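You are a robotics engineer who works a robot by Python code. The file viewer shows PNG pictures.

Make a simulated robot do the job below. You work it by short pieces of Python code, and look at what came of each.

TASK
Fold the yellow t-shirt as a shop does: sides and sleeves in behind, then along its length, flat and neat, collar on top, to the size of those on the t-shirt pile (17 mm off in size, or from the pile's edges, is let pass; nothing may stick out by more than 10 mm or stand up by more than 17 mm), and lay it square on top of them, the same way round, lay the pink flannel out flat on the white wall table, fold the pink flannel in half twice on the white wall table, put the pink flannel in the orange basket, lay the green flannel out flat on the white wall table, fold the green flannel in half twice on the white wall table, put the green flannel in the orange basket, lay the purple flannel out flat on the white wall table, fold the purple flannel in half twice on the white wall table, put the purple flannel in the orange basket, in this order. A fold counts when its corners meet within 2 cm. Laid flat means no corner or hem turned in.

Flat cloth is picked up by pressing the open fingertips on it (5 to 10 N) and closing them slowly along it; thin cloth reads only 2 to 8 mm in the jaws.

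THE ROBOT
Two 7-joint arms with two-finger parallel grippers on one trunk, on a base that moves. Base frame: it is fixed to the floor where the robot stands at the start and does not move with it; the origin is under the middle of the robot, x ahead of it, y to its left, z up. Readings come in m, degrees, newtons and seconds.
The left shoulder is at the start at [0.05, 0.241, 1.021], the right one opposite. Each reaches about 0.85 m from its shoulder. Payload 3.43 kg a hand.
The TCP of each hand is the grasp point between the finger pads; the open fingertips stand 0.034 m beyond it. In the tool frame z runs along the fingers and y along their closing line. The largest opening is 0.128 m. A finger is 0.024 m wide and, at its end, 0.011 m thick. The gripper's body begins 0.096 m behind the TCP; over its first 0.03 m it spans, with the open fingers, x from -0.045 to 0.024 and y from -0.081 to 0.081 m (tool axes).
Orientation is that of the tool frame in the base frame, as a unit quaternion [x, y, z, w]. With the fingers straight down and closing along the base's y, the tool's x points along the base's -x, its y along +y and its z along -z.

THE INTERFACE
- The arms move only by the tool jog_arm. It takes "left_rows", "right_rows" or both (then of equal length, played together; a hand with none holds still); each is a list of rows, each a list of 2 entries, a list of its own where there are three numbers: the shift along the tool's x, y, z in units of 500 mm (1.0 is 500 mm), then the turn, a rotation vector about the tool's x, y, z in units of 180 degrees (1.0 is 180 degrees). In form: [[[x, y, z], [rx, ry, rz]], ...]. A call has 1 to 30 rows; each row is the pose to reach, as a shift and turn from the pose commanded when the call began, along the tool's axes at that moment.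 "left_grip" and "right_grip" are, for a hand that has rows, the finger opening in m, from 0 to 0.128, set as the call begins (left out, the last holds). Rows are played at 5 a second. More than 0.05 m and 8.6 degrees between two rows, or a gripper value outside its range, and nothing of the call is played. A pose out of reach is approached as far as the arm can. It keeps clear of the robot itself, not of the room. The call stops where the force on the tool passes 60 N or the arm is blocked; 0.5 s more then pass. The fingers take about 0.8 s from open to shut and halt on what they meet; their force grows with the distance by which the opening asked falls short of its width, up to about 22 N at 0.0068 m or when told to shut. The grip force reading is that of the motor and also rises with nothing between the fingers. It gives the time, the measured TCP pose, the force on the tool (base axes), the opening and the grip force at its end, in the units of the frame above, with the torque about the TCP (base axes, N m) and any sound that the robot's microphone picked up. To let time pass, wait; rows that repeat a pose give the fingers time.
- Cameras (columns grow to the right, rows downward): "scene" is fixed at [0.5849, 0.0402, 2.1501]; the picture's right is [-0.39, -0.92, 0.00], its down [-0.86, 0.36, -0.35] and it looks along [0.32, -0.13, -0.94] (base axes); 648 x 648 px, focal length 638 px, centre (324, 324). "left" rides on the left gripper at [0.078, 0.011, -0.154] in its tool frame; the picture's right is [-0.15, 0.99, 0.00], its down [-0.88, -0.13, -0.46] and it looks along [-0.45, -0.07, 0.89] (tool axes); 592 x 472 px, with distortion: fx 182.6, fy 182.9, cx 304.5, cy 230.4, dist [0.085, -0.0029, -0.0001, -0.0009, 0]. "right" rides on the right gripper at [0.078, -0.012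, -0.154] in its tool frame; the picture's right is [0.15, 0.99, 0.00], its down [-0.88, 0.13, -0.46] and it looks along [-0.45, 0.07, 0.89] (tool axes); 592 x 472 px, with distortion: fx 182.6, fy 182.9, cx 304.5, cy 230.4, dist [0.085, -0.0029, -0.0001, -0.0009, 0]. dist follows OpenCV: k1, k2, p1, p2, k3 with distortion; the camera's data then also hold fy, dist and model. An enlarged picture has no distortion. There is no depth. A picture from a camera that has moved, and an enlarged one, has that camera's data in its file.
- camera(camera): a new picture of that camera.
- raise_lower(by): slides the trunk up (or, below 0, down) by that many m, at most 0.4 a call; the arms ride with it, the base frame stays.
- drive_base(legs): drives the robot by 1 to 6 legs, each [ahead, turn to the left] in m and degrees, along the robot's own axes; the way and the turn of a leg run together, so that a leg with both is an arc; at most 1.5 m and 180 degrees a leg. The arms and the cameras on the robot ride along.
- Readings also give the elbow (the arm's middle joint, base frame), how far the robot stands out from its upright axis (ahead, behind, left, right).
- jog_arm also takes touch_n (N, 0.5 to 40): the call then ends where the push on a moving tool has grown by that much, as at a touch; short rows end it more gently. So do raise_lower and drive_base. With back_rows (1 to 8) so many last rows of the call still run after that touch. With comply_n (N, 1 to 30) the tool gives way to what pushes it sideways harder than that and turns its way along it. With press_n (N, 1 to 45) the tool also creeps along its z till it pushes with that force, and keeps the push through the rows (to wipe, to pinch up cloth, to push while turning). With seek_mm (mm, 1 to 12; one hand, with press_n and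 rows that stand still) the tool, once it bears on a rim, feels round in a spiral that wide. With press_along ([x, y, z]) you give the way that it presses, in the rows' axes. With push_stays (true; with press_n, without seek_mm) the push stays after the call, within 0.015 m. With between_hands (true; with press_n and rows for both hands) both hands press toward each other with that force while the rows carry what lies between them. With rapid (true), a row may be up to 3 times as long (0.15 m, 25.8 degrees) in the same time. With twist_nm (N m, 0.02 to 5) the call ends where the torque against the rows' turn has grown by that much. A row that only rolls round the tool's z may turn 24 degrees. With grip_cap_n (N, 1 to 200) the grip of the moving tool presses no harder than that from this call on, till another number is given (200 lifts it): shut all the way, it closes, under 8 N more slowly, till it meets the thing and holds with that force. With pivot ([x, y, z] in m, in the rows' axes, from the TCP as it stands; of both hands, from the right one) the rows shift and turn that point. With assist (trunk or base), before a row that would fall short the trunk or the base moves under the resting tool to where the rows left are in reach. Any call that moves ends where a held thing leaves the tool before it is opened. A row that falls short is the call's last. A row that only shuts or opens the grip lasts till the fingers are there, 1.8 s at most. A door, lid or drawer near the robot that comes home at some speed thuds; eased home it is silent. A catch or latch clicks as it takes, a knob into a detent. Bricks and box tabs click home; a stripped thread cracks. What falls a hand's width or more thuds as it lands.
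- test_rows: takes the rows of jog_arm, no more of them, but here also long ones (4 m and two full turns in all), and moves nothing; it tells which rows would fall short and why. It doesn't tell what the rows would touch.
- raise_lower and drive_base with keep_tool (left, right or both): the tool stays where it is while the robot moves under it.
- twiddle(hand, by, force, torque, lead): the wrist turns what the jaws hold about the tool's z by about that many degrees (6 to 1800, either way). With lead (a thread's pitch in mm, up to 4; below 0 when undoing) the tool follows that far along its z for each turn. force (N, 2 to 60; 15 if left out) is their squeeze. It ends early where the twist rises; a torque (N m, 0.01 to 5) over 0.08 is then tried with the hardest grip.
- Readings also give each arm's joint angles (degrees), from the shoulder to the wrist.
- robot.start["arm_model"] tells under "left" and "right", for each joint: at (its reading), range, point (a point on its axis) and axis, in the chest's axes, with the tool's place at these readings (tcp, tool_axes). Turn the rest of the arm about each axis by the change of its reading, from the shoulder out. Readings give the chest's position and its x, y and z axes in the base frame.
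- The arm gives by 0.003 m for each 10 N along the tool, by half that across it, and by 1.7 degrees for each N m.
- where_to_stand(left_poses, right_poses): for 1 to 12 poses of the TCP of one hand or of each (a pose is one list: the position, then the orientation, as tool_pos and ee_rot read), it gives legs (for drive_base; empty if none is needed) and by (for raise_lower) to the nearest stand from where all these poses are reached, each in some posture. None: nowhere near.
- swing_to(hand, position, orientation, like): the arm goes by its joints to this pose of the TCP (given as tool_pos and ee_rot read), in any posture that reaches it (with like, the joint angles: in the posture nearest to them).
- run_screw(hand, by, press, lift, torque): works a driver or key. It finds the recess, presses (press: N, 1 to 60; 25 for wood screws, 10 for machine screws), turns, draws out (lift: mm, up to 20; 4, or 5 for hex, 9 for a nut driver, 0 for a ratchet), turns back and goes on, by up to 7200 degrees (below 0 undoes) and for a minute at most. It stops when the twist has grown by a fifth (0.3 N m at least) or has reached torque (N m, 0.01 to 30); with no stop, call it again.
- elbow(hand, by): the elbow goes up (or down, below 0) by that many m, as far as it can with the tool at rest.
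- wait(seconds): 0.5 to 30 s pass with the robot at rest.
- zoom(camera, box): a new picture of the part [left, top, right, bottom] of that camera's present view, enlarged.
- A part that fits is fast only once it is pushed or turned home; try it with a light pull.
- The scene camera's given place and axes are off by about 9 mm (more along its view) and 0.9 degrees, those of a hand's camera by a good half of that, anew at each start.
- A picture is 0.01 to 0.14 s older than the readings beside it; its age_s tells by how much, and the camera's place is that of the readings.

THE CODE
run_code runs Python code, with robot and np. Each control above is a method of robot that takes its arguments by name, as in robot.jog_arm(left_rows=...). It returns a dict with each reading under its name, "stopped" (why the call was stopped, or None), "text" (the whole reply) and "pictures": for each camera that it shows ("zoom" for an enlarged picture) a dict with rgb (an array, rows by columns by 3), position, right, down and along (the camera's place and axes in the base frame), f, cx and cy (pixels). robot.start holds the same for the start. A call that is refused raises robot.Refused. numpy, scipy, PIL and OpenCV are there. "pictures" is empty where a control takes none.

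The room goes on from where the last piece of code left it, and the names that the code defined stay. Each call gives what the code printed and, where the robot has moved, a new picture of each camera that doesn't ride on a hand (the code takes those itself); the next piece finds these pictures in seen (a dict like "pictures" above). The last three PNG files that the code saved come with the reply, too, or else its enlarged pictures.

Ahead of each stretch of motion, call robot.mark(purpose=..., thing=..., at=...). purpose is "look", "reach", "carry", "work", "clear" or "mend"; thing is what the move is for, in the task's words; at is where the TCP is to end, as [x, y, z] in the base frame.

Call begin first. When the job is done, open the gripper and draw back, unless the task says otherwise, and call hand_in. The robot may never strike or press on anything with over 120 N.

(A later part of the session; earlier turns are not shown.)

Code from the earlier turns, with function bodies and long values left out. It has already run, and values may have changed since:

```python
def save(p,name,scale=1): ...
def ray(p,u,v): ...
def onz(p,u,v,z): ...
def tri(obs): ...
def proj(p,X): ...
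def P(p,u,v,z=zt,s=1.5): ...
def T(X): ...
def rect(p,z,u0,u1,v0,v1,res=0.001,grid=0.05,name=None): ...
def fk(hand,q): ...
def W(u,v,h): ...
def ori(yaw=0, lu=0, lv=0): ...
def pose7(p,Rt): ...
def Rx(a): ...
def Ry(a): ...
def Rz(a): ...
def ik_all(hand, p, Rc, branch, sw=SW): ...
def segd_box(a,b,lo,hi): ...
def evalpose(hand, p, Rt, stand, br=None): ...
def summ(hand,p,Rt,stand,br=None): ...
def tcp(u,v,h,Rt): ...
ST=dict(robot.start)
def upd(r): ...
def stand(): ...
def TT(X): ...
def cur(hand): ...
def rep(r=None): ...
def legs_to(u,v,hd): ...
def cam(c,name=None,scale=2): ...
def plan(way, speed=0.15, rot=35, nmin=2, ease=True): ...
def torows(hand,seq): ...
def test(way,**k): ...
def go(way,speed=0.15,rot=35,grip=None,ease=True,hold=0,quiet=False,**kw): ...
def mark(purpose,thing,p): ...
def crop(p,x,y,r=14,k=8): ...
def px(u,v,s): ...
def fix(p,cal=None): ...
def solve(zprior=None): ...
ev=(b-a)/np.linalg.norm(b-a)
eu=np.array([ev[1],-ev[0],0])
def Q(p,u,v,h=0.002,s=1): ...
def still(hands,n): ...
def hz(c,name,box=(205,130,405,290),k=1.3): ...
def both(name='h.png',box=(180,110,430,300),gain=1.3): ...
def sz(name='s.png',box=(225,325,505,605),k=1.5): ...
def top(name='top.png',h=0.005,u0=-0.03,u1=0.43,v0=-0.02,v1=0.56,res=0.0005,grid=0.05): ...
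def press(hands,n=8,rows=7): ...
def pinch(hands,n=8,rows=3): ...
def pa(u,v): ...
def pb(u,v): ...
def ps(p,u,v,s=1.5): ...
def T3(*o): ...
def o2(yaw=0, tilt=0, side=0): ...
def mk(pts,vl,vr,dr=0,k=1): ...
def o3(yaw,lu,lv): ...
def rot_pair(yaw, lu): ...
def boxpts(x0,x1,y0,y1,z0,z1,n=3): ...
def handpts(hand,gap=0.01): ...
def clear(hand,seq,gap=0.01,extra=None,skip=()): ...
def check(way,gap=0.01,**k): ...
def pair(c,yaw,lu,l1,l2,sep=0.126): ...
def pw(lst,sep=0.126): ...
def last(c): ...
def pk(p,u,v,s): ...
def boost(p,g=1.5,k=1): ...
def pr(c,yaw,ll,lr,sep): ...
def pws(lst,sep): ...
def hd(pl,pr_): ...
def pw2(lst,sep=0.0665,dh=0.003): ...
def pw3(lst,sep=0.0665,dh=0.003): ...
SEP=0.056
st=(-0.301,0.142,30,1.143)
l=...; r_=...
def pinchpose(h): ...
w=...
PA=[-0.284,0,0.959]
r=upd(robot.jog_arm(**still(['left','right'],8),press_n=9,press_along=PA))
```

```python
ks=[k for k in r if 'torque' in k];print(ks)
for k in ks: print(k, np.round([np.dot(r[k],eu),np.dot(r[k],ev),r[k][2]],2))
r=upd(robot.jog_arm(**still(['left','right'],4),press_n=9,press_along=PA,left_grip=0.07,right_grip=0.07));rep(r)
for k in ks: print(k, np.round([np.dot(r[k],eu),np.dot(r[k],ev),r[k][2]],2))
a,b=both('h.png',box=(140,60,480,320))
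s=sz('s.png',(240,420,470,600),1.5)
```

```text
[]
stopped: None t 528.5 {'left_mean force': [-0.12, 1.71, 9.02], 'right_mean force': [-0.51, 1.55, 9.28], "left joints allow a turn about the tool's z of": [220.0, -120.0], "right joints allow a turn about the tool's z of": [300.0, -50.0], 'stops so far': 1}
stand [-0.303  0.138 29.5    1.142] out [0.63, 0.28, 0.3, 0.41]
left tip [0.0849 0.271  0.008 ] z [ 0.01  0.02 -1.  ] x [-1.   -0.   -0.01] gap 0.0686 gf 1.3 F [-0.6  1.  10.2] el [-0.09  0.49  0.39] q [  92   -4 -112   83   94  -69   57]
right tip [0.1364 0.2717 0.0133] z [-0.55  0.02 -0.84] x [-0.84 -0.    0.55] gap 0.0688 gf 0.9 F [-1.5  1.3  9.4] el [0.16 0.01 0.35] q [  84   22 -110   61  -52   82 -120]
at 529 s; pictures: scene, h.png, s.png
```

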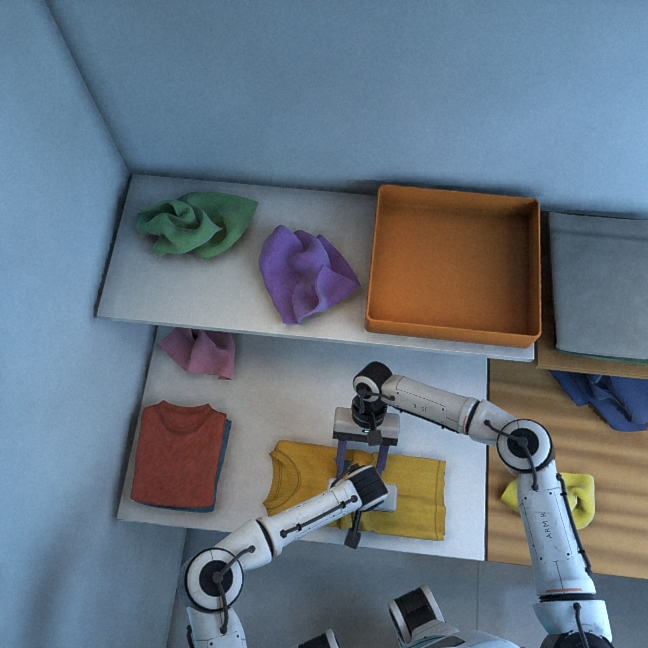

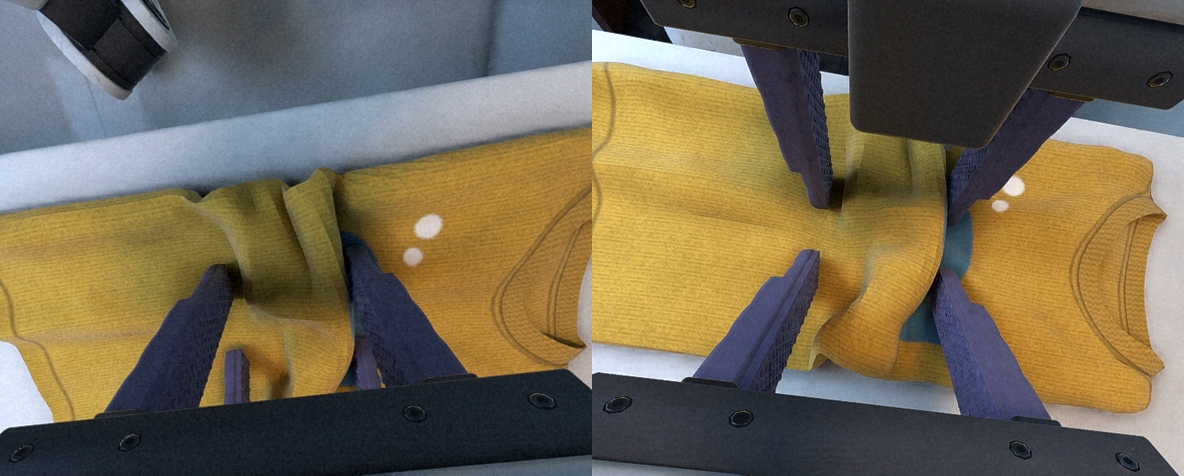

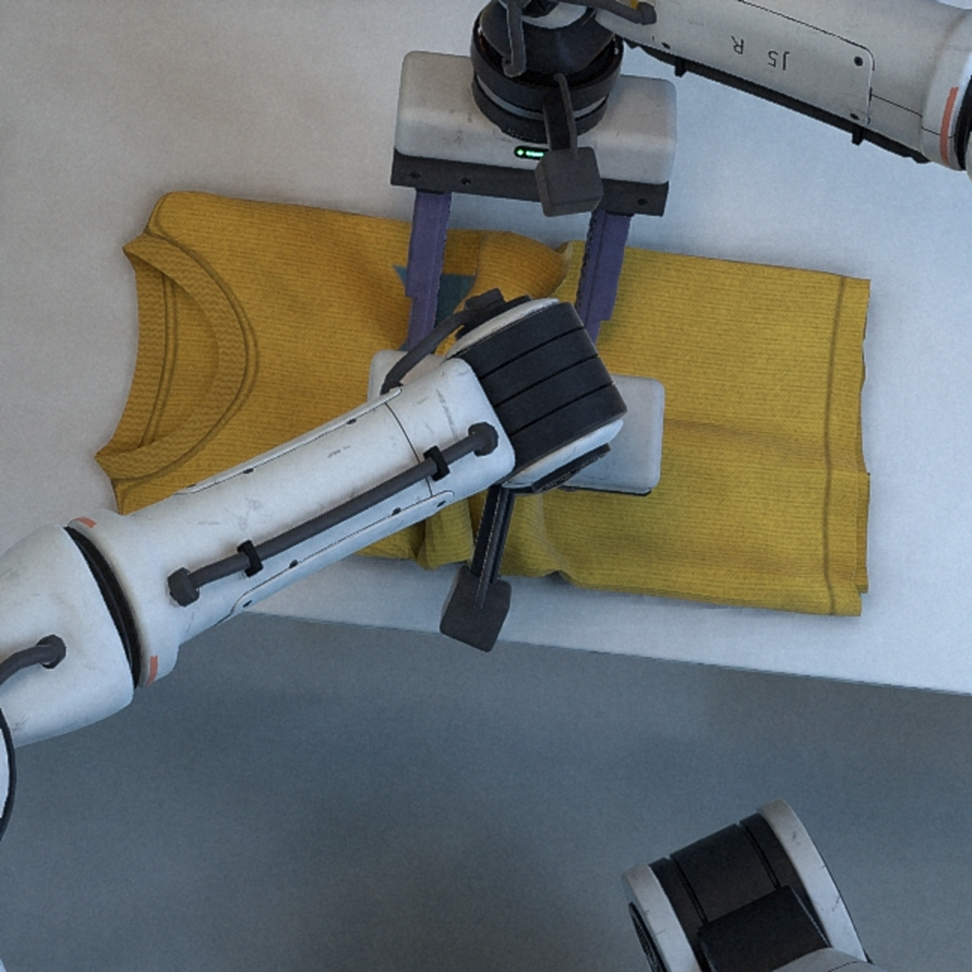

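```python
print([k for k in r.keys()])
r=upd(robot.jog_arm(**still(['left','right'],3),press_n=8,press_along=PA,left_grip=0.04,right_grip=0.04));rep(r)
a,b=both('h.png',box=(190,90,430,300))
s=sz('s.png',(280,430,440,590),1.5)
```

```text
['stopped', 'text', 't', 'left_tool_pos', 'left_ee_rot', 'left_contact_force', 'left_mean force', 'left_moment', 'left_finger_gap', 'left_grasp_force', 'left_joint angles', 'left_elbow', 'right_tool_pos', 'right_ee_rot', 'right_contact_force', 'right_mean force', 'right_moment', 'right_finger_gap', 'right_grasp_force', 'right_joint angles', 'right_elbow', "left joints allow a turn about the tool's z of", "right joints allow a turn about the tool's z of", 'trunk travel left (down, up)', 'robot x, y, heading', 'stands out', 'chest position', 'chest axes', 'stops so far', 'pictures']
stopped: None t 530.3 {'left_mean force': [-0.2, 2.51, 8.62], 'right_mean force': [2.57, 3.25, 8.34], "left joints allow a turn about the tool's z of": [220.0, -120.0], "right joints allow a turn about the tool's z of": [300.0, -50.0], 'stops so far': 1}
stand [-0.303  0.138 29.5    1.142] out [0.63, 0.28, 0.3, 0.41]
left tip [0.0851 0.2719 0.0085] z [ 0.    0.02 -1.  ] x [-1. -0. -0.] gap 0.0401 gf 1.2 F [-1.5  1.9  8.2] el [-0.09  0.49  0.39] q [  92   -4 -112   83   94  -70   57]
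right tip [0.1362 0.2718 0.0135] z [-0.55  0.02 -0.84] x [-0.84 -0.    0.55] gap 0.0403 gf 1.2 F [0.  3.7 8.7] el [0.16 0.01 0.35] q [  84   22 -110   61  -52   82 -120]
at 530 s; pictures: scene, h.png, s.png
```

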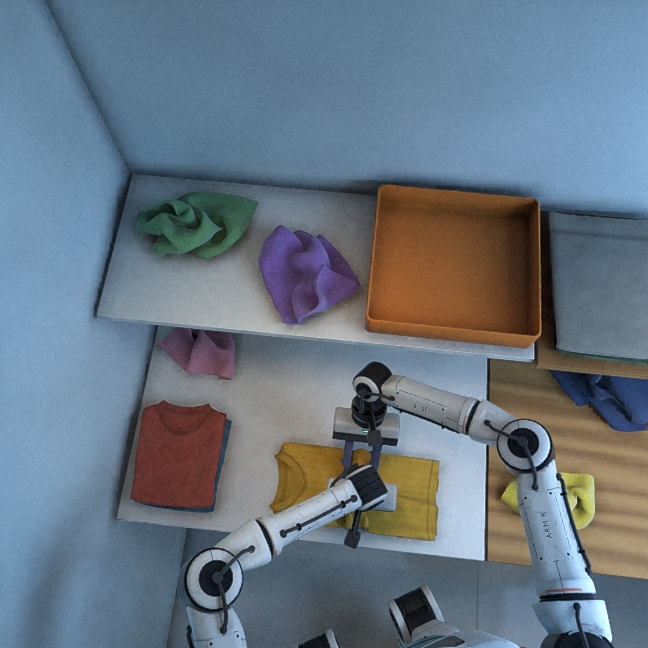

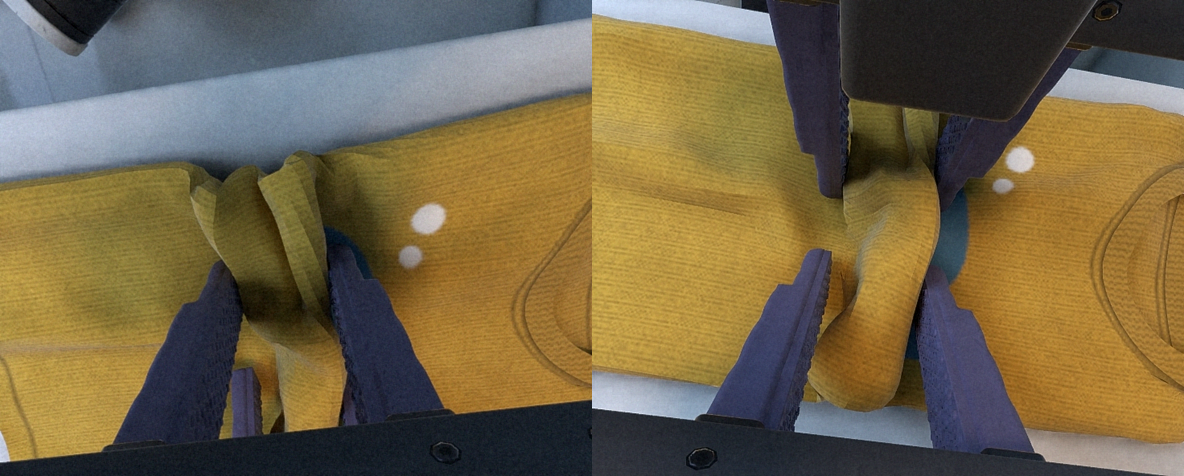

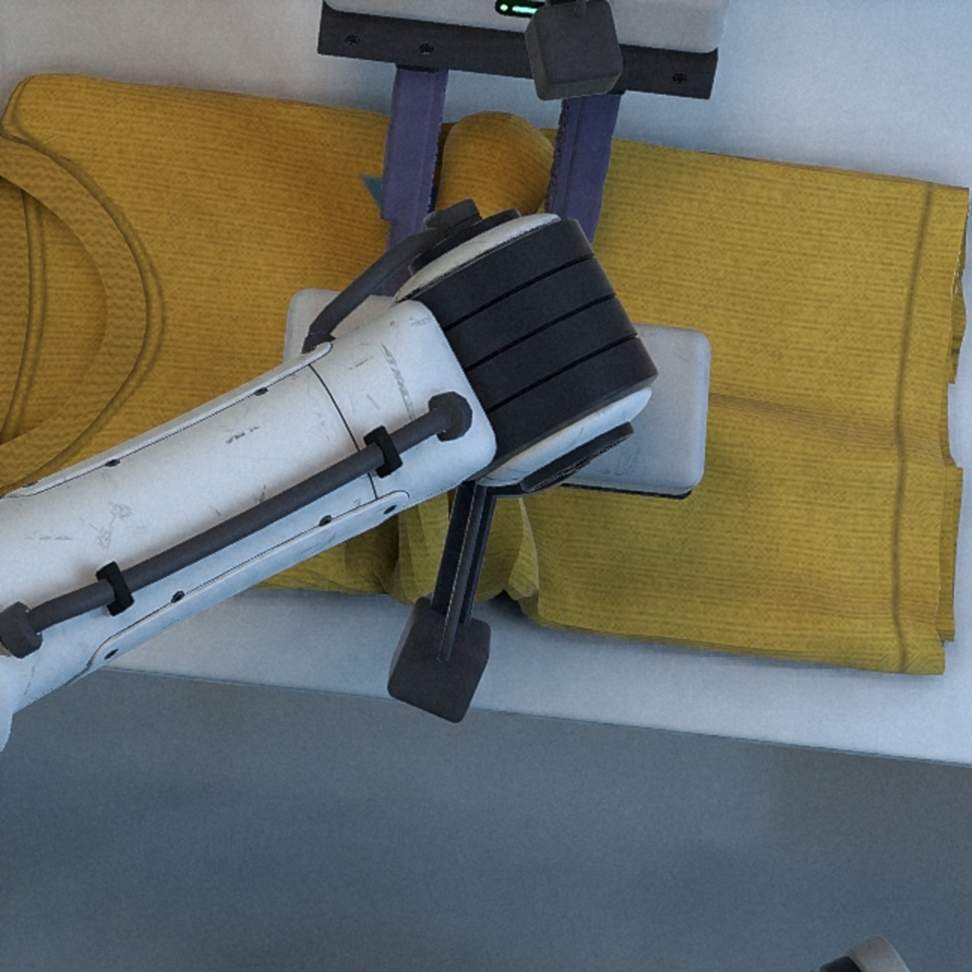

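```python
mark('mend','yellow t-shirt',(0.111,0.271,0.01))
r=upd(robot.jog_arm(**still(['left','right'],4),press_n=8,press_along=PA,left_grip=0.085,right_grip=0.085))
r=upd(robot.jog_arm(**still(['left','right'],4),press_n=8,press_along=PA,left_grip=0.126,right_grip=0.126));rep(r)
a,b=both('h.png',box=(140,60,480,320))
s=sz('s.png',(240,420,470,600),1.5)
```

```text
stopped: None t 533.5 {'left_mean force': [-0.09, 1.32, 8.45], 'right_mean force': [-0.82, 1.49, 8.05], "left joints allow a turn about the tool's z of": [220.0, -120.0], "right joints allow a turn about the tool's z of": [300.0, -50.0], 'stops so far': 1}
stand [-0.303  0.138 29.5    1.142] out [0.63, 0.28, 0.3, 0.41]
left tip [0.0847 0.2704 0.0083] z [ 0.    0.02 -1.  ] x [-1. -0. -0.] gap 0.1258 gf 0.1 F [-0.4  1.4  8.5] el [-0.09  0.49  0.38] q [  91   -4 -111   82   94  -70   57]
right tip [0.1361 0.2717 0.0135] z [-0.55  0.02 -0.84] x [-0.84  0.    0.55] gap 0.1255 gf 0.1 F [-1.8  0.6  8.8] el [0.16 0.01 0.35] q [  84   21 -110   61  -53   82 -119]
at 534 s; pictures: scene, h.png, s.png
```

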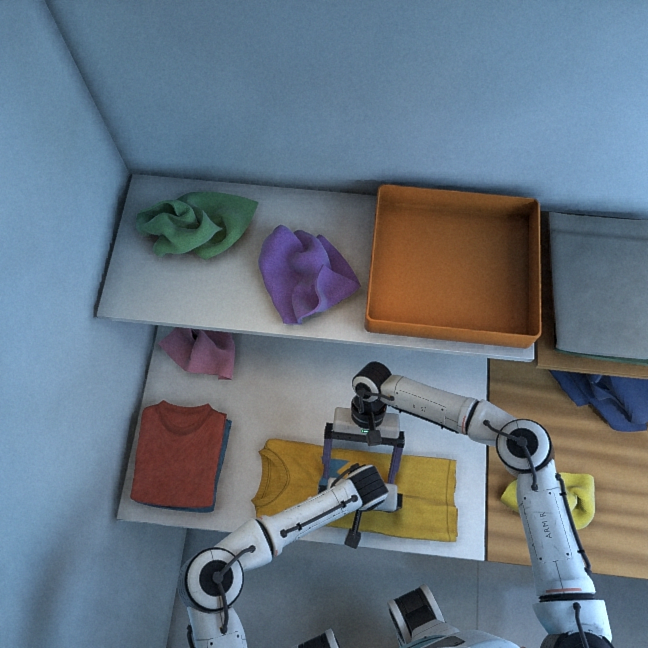

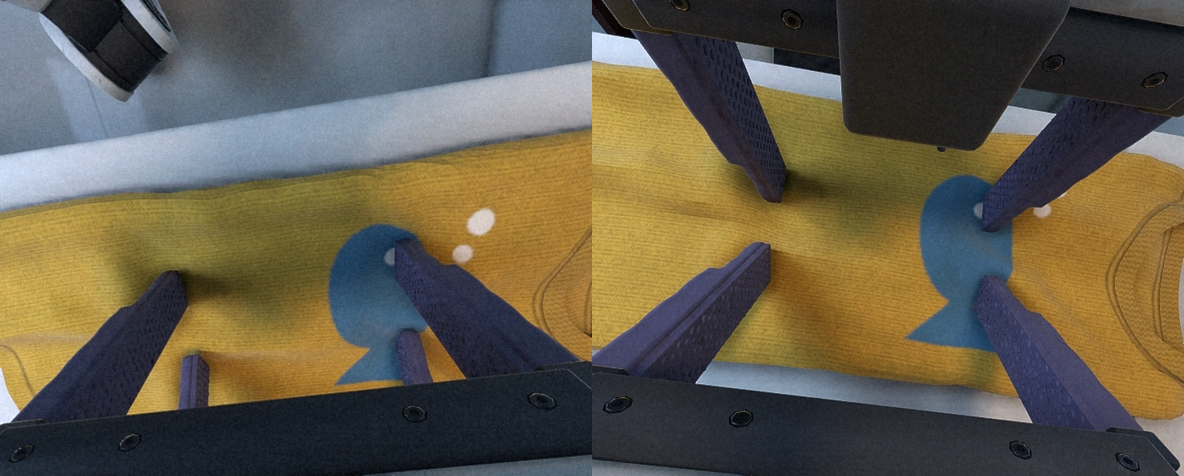

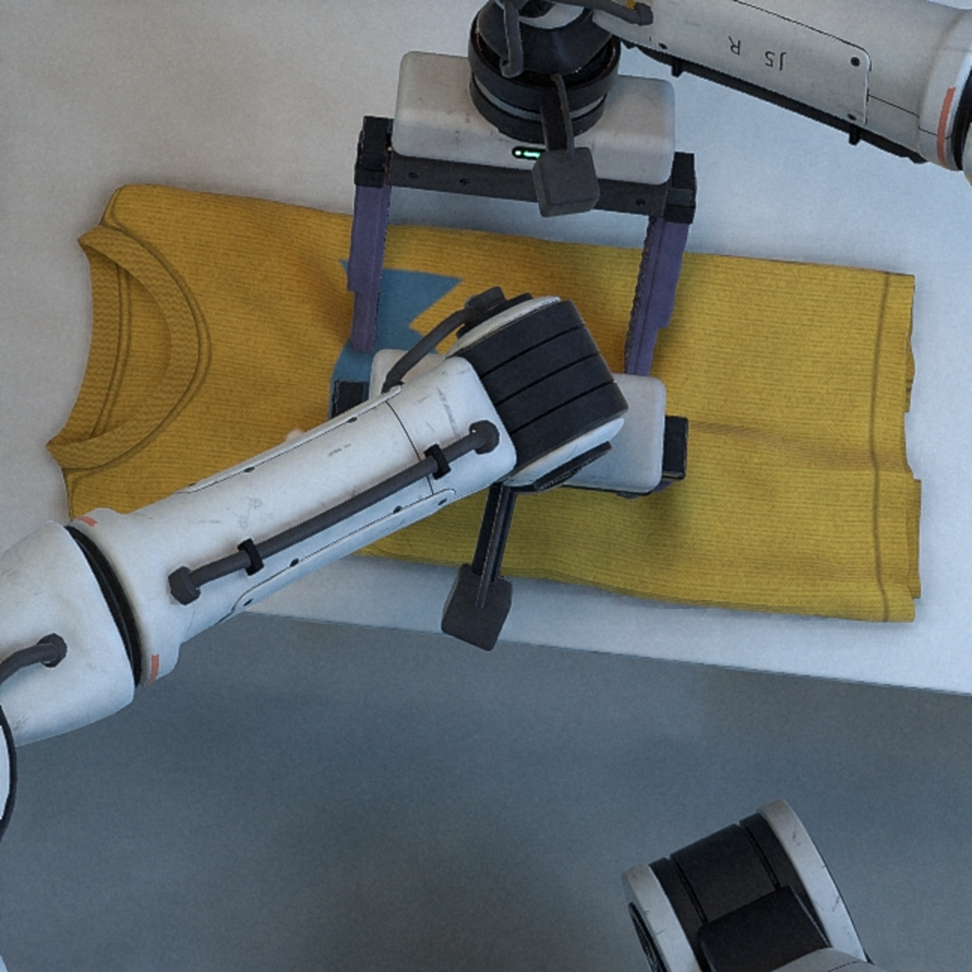

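```python
def pinchpose(h,lv=0): return (np.array([0.082,0.271,h]),ori(0,0,lv)),(np.array([0.139,0.271,h+0.0045]),ori(0,33,lv))
def pp(*hs): return {'left':[pinchpose(h)[0] for h in hs],'right':[pinchpose(h)[1] for h in hs]}
mark('work','yellow t-shirt',(0.111,0.271,0.035))
r=go(pp(0.026),speed=0.06,quiet=True)
r=go(pp(0.027),speed=0.01,grip={'left':0.045,'right':0.045},hold=3,quiet=True)
r=go(pp(0.012),speed=0.05,quiet=True)
r=upd(robot.jog_arm(**still(['left','right'],6),press_n=8,press_along=PA))
r=upd(robot.jog_arm(**still(['left','right'],4),press_n=8,press_along=PA,left_grip=0.0,right_grip=0.0));rep(r)
r=go(pp(0.042),speed=0.05)
a,b=both('h.png',box=(170,70,450,310))
s=sz('s.png',(260,420,460,600),1.5)
```

```text
stopped: None t 543.8 {'left_mean force': [0.16, 1.88, 7.64], 'right_mean force': [1.87, 1.99, 7.85], "left joints allow a turn about the tool's z of": [220.0, -120.0], "right joints allow a turn about the tool's z of": [300.0, -50.0], 'stops so far': 1}
stand [-0.303  0.138 29.5    1.142] out [0.63, 0.28, 0.3, 0.4]
left tip [0.0837 0.2712 0.0075] z [ 0. -0. -1.] x [-1. -0. -0.] gap 0.0061 gf 17.0 F [-0.4  1.5  7.7] el [-0.09  0.5   0.38] q [  91   -3 -110   83   93  -70   56]
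right tip [0.137  0.272  0.0131] z [-0.55 -0.   -0.84] x [-0.84 -0.    0.55] gap 0.0058 gf 14.4 F [0.9 2.7 9. ] el [0.16 0.02 0.35] q [  84   20 -109   59  -53   84 -120]
stopped: None t 545.5 {"left joints allow a turn about the tool's z of": [220.0, -120.0], "right joints allow a turn about the tool's z of": [300.0, -60.0], 'stops so far': 1}
stand [-0.303  0.138 29.5    1.142] out [0.63, 0.28, 0.29, 0.41]
left tip [0.0827 0.2708 0.039 ] z [-0. -0. -1.] x [-1.  0.  0.] gap 0.0059 gf 16.6 F [-0.8  1.8 -0.2] el [-0.09  0.5   0.4 ] q [  93   -2 -108   85   95  -73   56]
right tip [0.1383 0.2706 0.0431] z [-0.54 -0.   -0.84] x [-0.84 -0.    0.54] gap 0.0058 gf 14.4 F [ 0.8  1.5 -0.9] el [0.17 0.01 0.36] q [  87   22 -108   62  -53   86 -117]
at 546 s; pictures: scene, h.png, s.png
```

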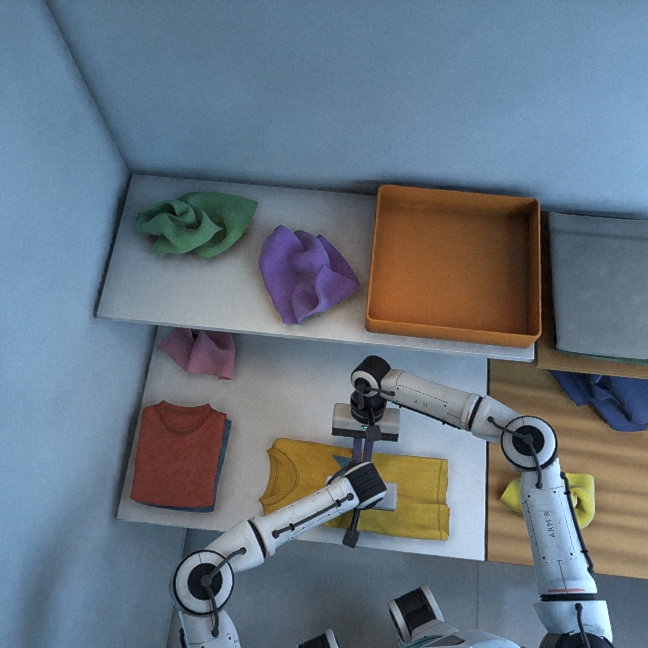

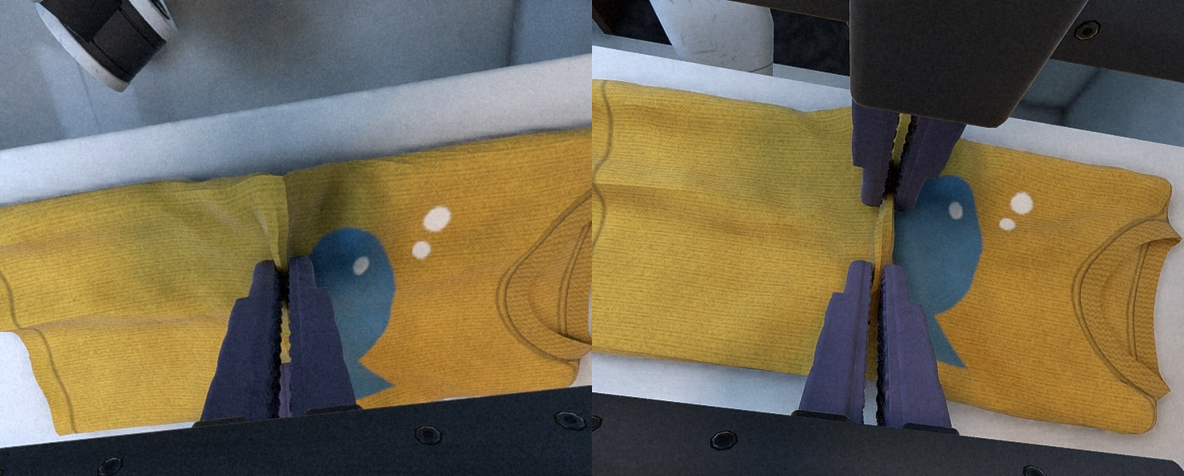

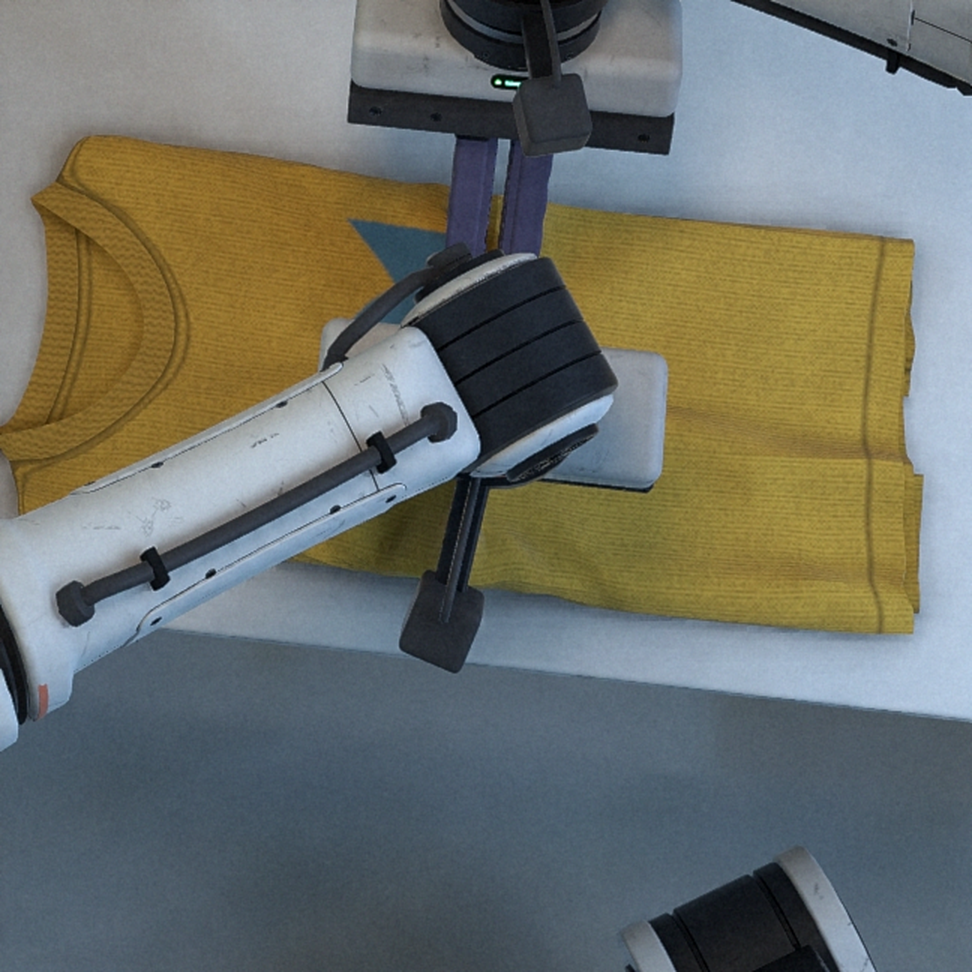

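```python
L=lambda h:{'left':[(np.array([0.083,0.271,h]),ori(0,0,-1))]}
r=go(L(0.04),speed=0.01,grip={'left':0.084},hold=3,quiet=True)
r=go(L(0.013),speed=0.05,quiet=True)
r=press(['left'],8,6)
a,b=both('h.png',box=(170,70,450,310))
```

```text
stopped: None t 549.6 {'left_mean force': [0.84, 1.31, 4.13], 'right_mean force': [1.47, 2.03, -0.82], "left joints allow a turn about the tool's z of": [230.0, -110.0], 'stops so far': 1}
stand [-0.303  0.138 29.5    1.143] out [0.63, 0.28, 0.3, 0.41]
left tip [0.0832 0.2713 0.0086] z [ 0.    0.02 -1.  ] x [-1.   -0.01 -0.  ] gap 0.0841 gf 0.1 F [-0.2  1.5  7.3] el [-0.09  0.49  0.38] q [  91   -4 -111   83   93  -70   58]
right tip [0.1384 0.2704 0.0429] z [-0.54 -0.   -0.84] x [-0.84 -0.    0.54] gap 0.0058 gf 14.2 F [ 0.3  2.3 -0.3] el [0.17 0.01 0.36] q [  87   22 -108   62  -53   85 -117]
at 550 s; pictures: scene, h.png
```

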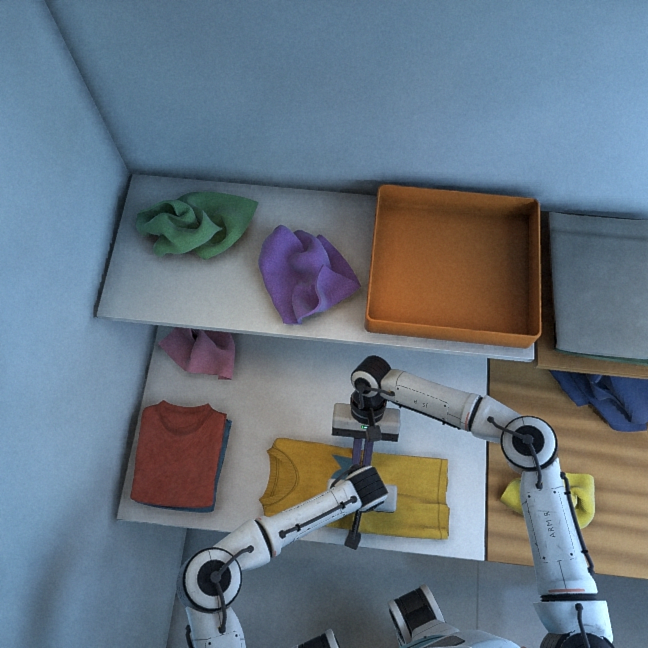

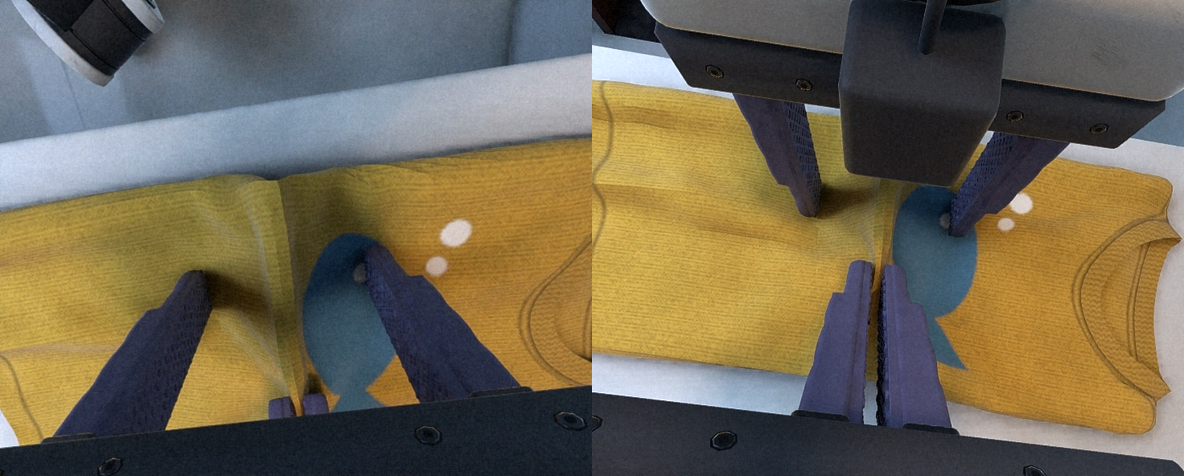

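```python
r=pinch(['left'],8,4)
a,b=both('h0.png',box=(170,70,450,310))
s=sz('s.png',(260,420,460,600),1.5)
```

```text
stopped: None t 552.8 {'left_mean force': [1.54, 1.58, 8.17], 'right_mean force': [1.49, 1.15, 1.5], "left joints allow a turn about the tool's z of": [230.0, -110.0], 'stops so far': 1}
stand [-0.303  0.138 29.5    1.143] out [0.63, 0.28, 0.3, 0.41]
left tip [0.0837 0.272  0.0092] z [ 0.01  0.02 -1.  ] x [-1.   -0.   -0.01] gap 0.0085 gf 19.4 F [0.5 1.9 7.5] el [-0.09  0.49  0.38] q [  91   -4 -110   83   92  -70   57]
right tip [0.1383 0.2704 0.043 ] z [-0.54 -0.   -0.84] x [-0.84 -0.    0.54] gap 0.0058 gf 14.1 F [1.1 2.  1.5] el [0.17 0.01 0.36] q [  87   22 -108   62  -53   86 -117]
at 553 s; pictures: scene, h0.png, s.png
```

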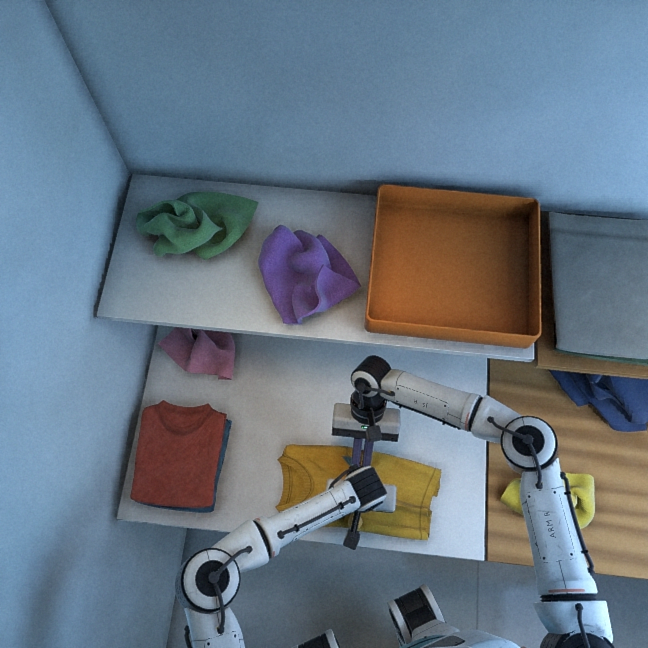

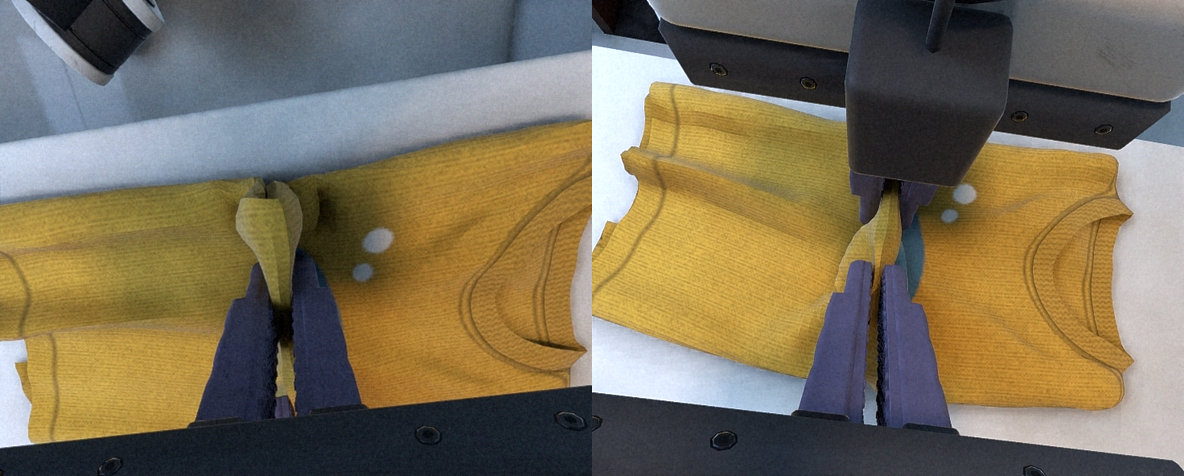

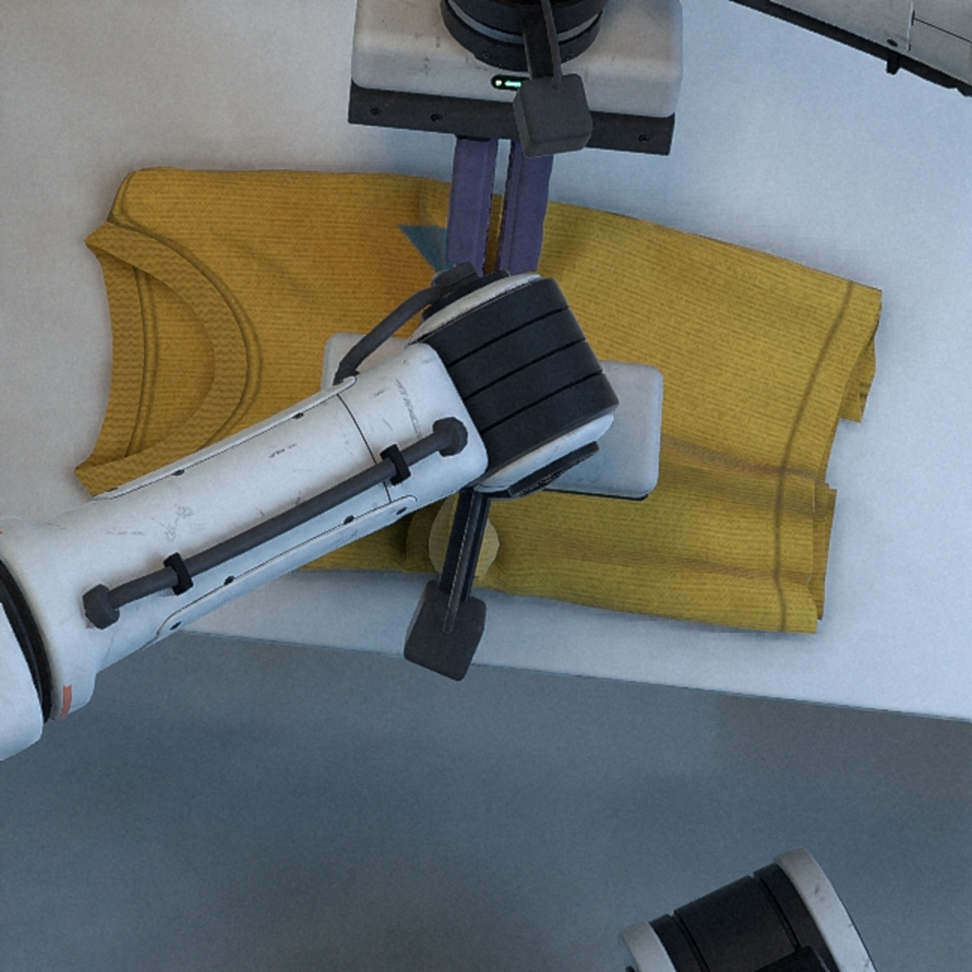

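```python
Rr=lambda h:{'right':[(np.array([0.14,0.271,h]),ori(0,33,-1))]}
r=go(Rr(0.044),speed=0.01,grip={'right':0.054},hold=3,quiet=True)
r=go(Rr(0.018),speed=0.05,quiet=True)
PR=[-0.545,0,0.839]
r=upd(robot.jog_arm(**still(['right'],6),press_n=8,press_along=PR));rep(r)
a,b=both('h.png',box=(190,120,430,320))
s=sz('s.png',(290,420,430,560),1.5)
```

```text
stopped: None t 557.0 {'left_mean force': [0.9, 1.55, 8.14], 'right_mean force': [0.44, 1.61, 4.07], "right joints allow a turn about the tool's z of": [300.0, -50.0], 'stops so far': 1}
stand [-0.303  0.138 29.5    1.143] out [0.63, 0.28, 0.3, 0.41]
left tip [0.0835 0.272  0.0093] z [ 0.01  0.02 -1.  ] x [-1.   -0.   -0.01] gap 0.0085 gf 19.6 F [0.3 1.5 8. ] el [-0.09  0.49  0.38] q [  91   -4 -110   83   92  -70   57]
right tip [0.1403 0.2712 0.014 ] z [-0.55  0.02 -0.84] x [-0.84 -0.    0.55] gap 0.0536 gf 0.1 F [-0.7  0.8  6.7] el [0.16 0.01 0.34] q [  83   22 -108   60  -54   83 -120]
at 557 s; pictures: scene, h.png, s.png
```

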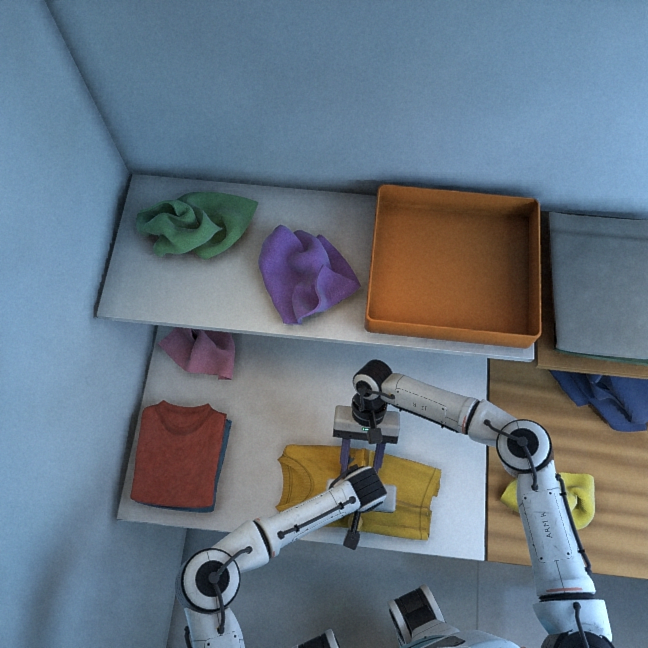

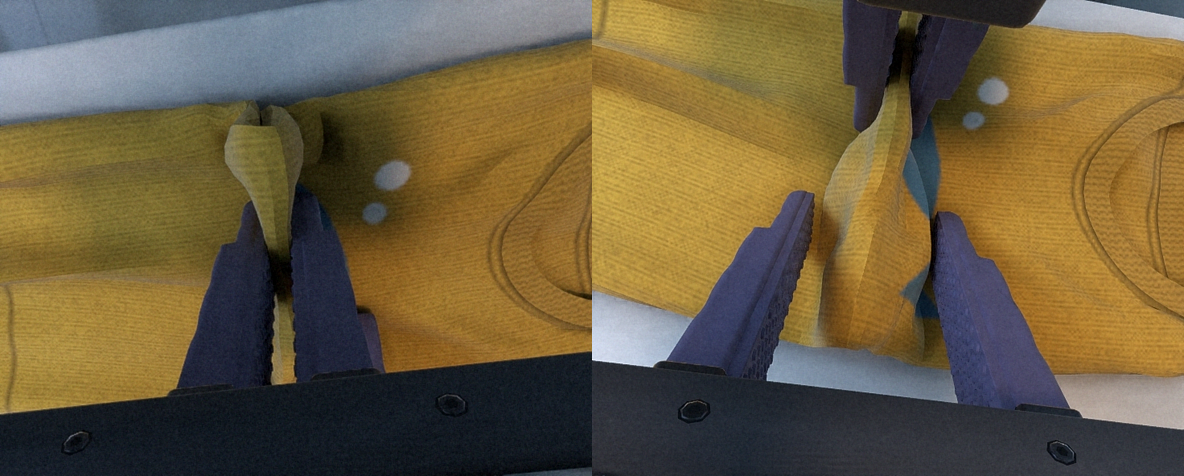

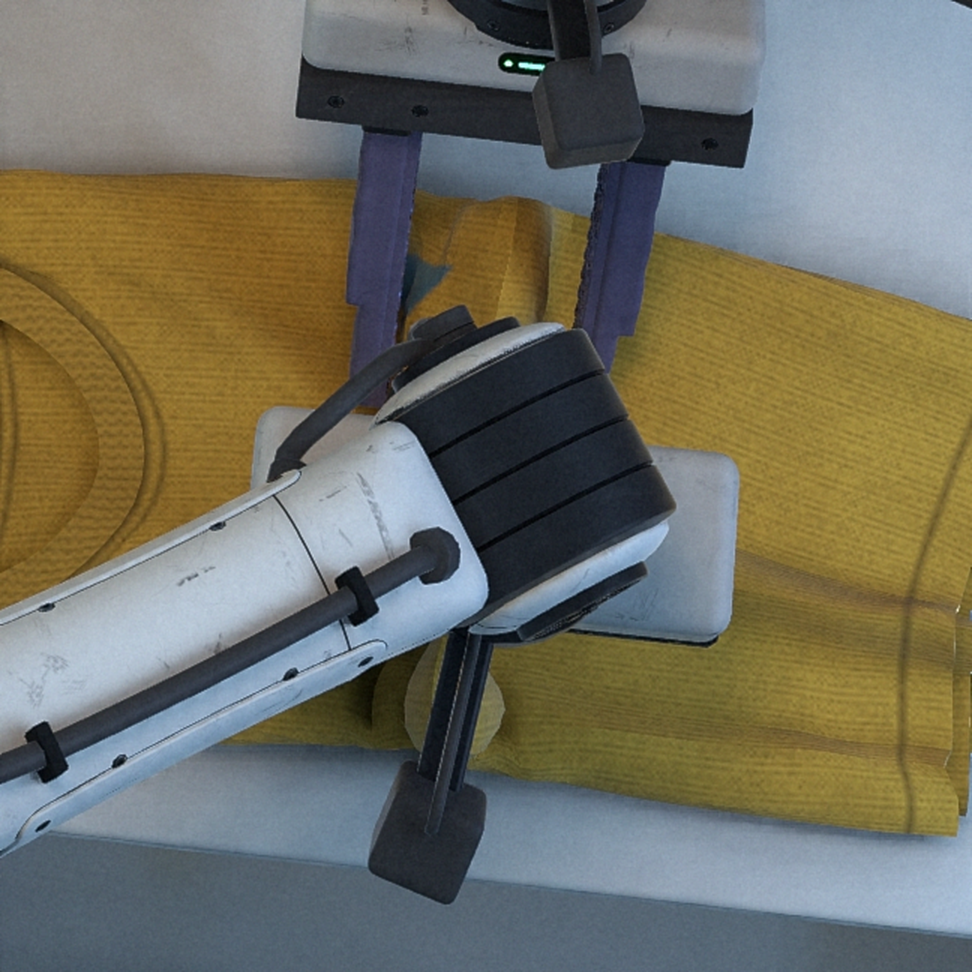

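```python
r=upd(robot.jog_arm(**still(['right'],4),press_n=8,press_along=PR,right_grip=0.0));rep(r)
a,b=both('h.png',box=(170,70,450,320))
p,_=top('top.png',0.012,-0.03,0.26,0.07,0.47,res=0.0004)
```

```text
stopped: None t 559.9 {'left_mean force': [1.57, 1.05, 8.97], 'right_mean force': [-0.22, 2.86, 8.01], "right joints allow a turn about the tool's z of": [300.0, -50.0], 'stops so far': 1}
stand [-0.303  0.138 29.5    1.143] out [0.63, 0.28, 0.3, 0.41]
left tip [0.0836 0.2719 0.0093] z [ 0.01  0.02 -1.  ] x [-1.   -0.   -0.01] gap 0.0085 gf 19.4 F [1.2 2.  9.1] el [-0.09  0.49  0.38] q [  91   -4 -110   83   92  -70   57]
right tip [0.1406 0.2717 0.0143] z [-0.55  0.02 -0.84] x [-0.84 -0.    0.55] gap 0.0086 gf 22.6 F [-2.2  1.6  7.3] el [0.16 0.01 0.34] q [  83   22 -108   60  -54   83 -120]
at 560 s; pictures: scene, h.png, top.png
```

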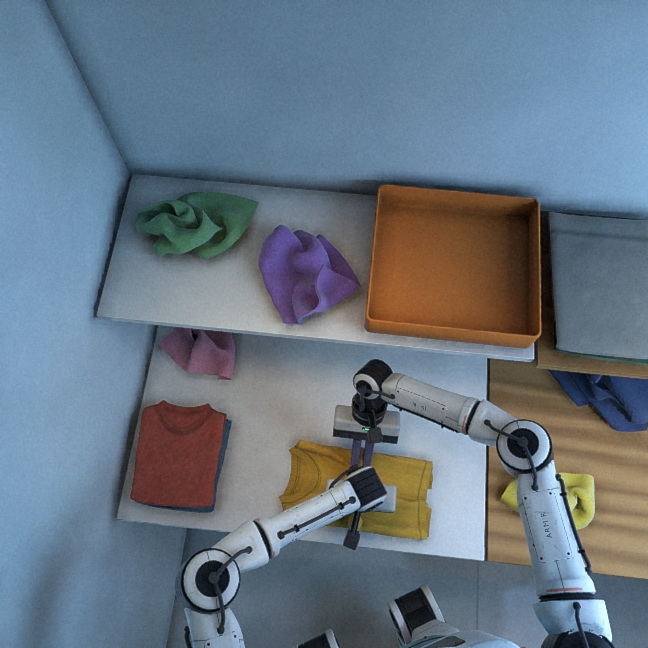

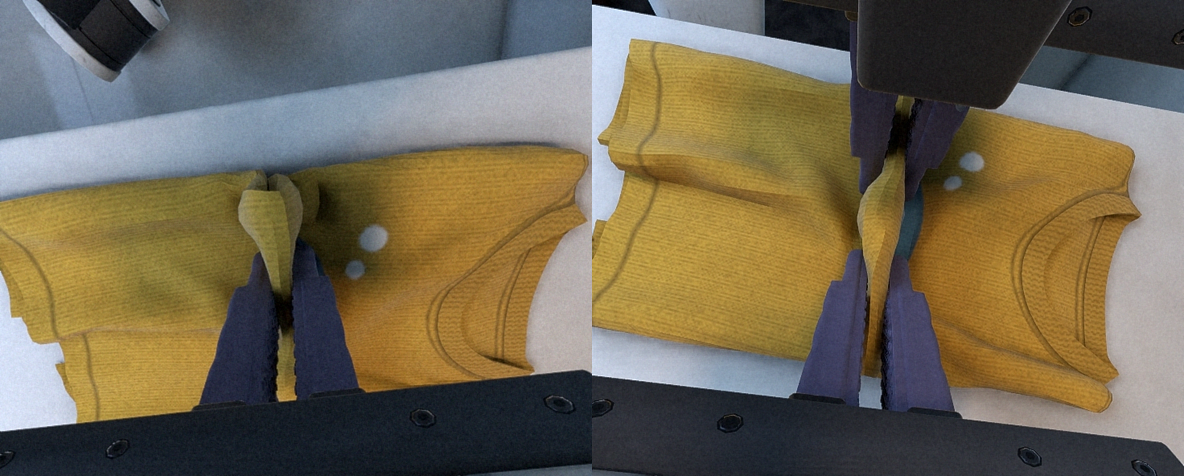

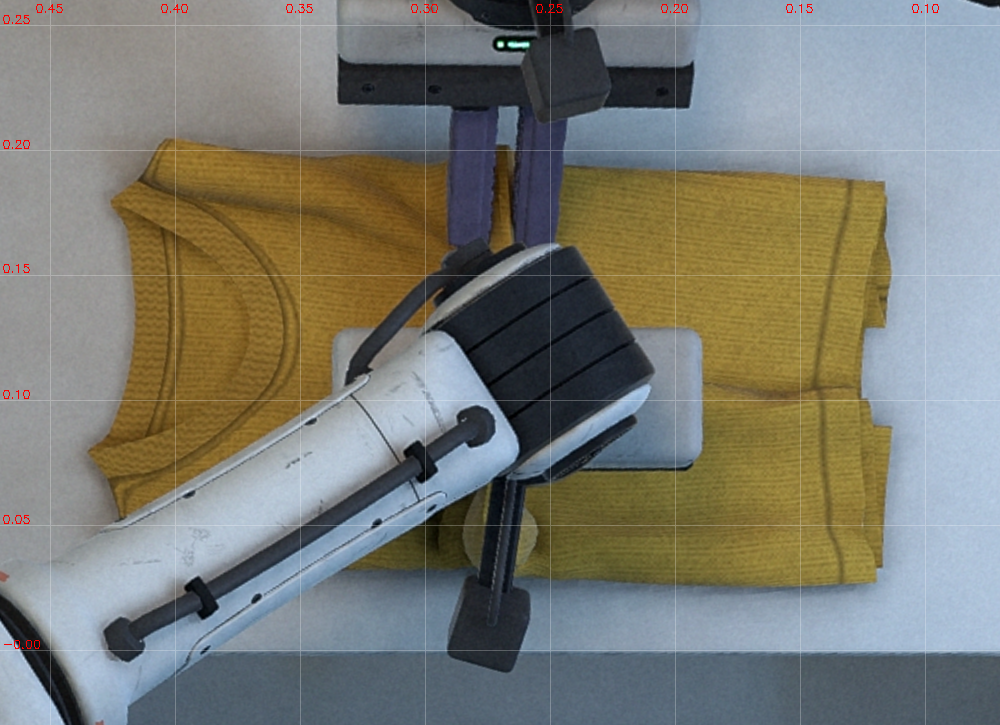

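```python
mark('mend','yellow t-shirt',(0.111,0.266,0.01))
r=upd(robot.jog_arm(**still(['left','right'],5),press_n=7,press_along=PA,left_grip=0.045,right_grip=0.045))
l0=cur('left')[0];r0=cur('right')[0];print(l0,r0,ST['left_finger_gap'],ST['right_finger_gap'])
w={'left':[(l0+[0,0,0.013],ori(0,0,-1))],'right':[(r0+[0,0,0.013],ori(0,33,-1))]}
r=go(w,speed=0.04,quiet=True)
a,b=both('h.png',box=(170,70,450,320))
p,_=top('top.png',0.012,-0.03,0.26,0.07,0.47,res=0.0004)
```

```text
[0.0829 0.2707 0.0084] [0.1406 0.2716 0.0136] 0.0452 0.0445
at 563 s; pictures: scene, h.png, top.png
```

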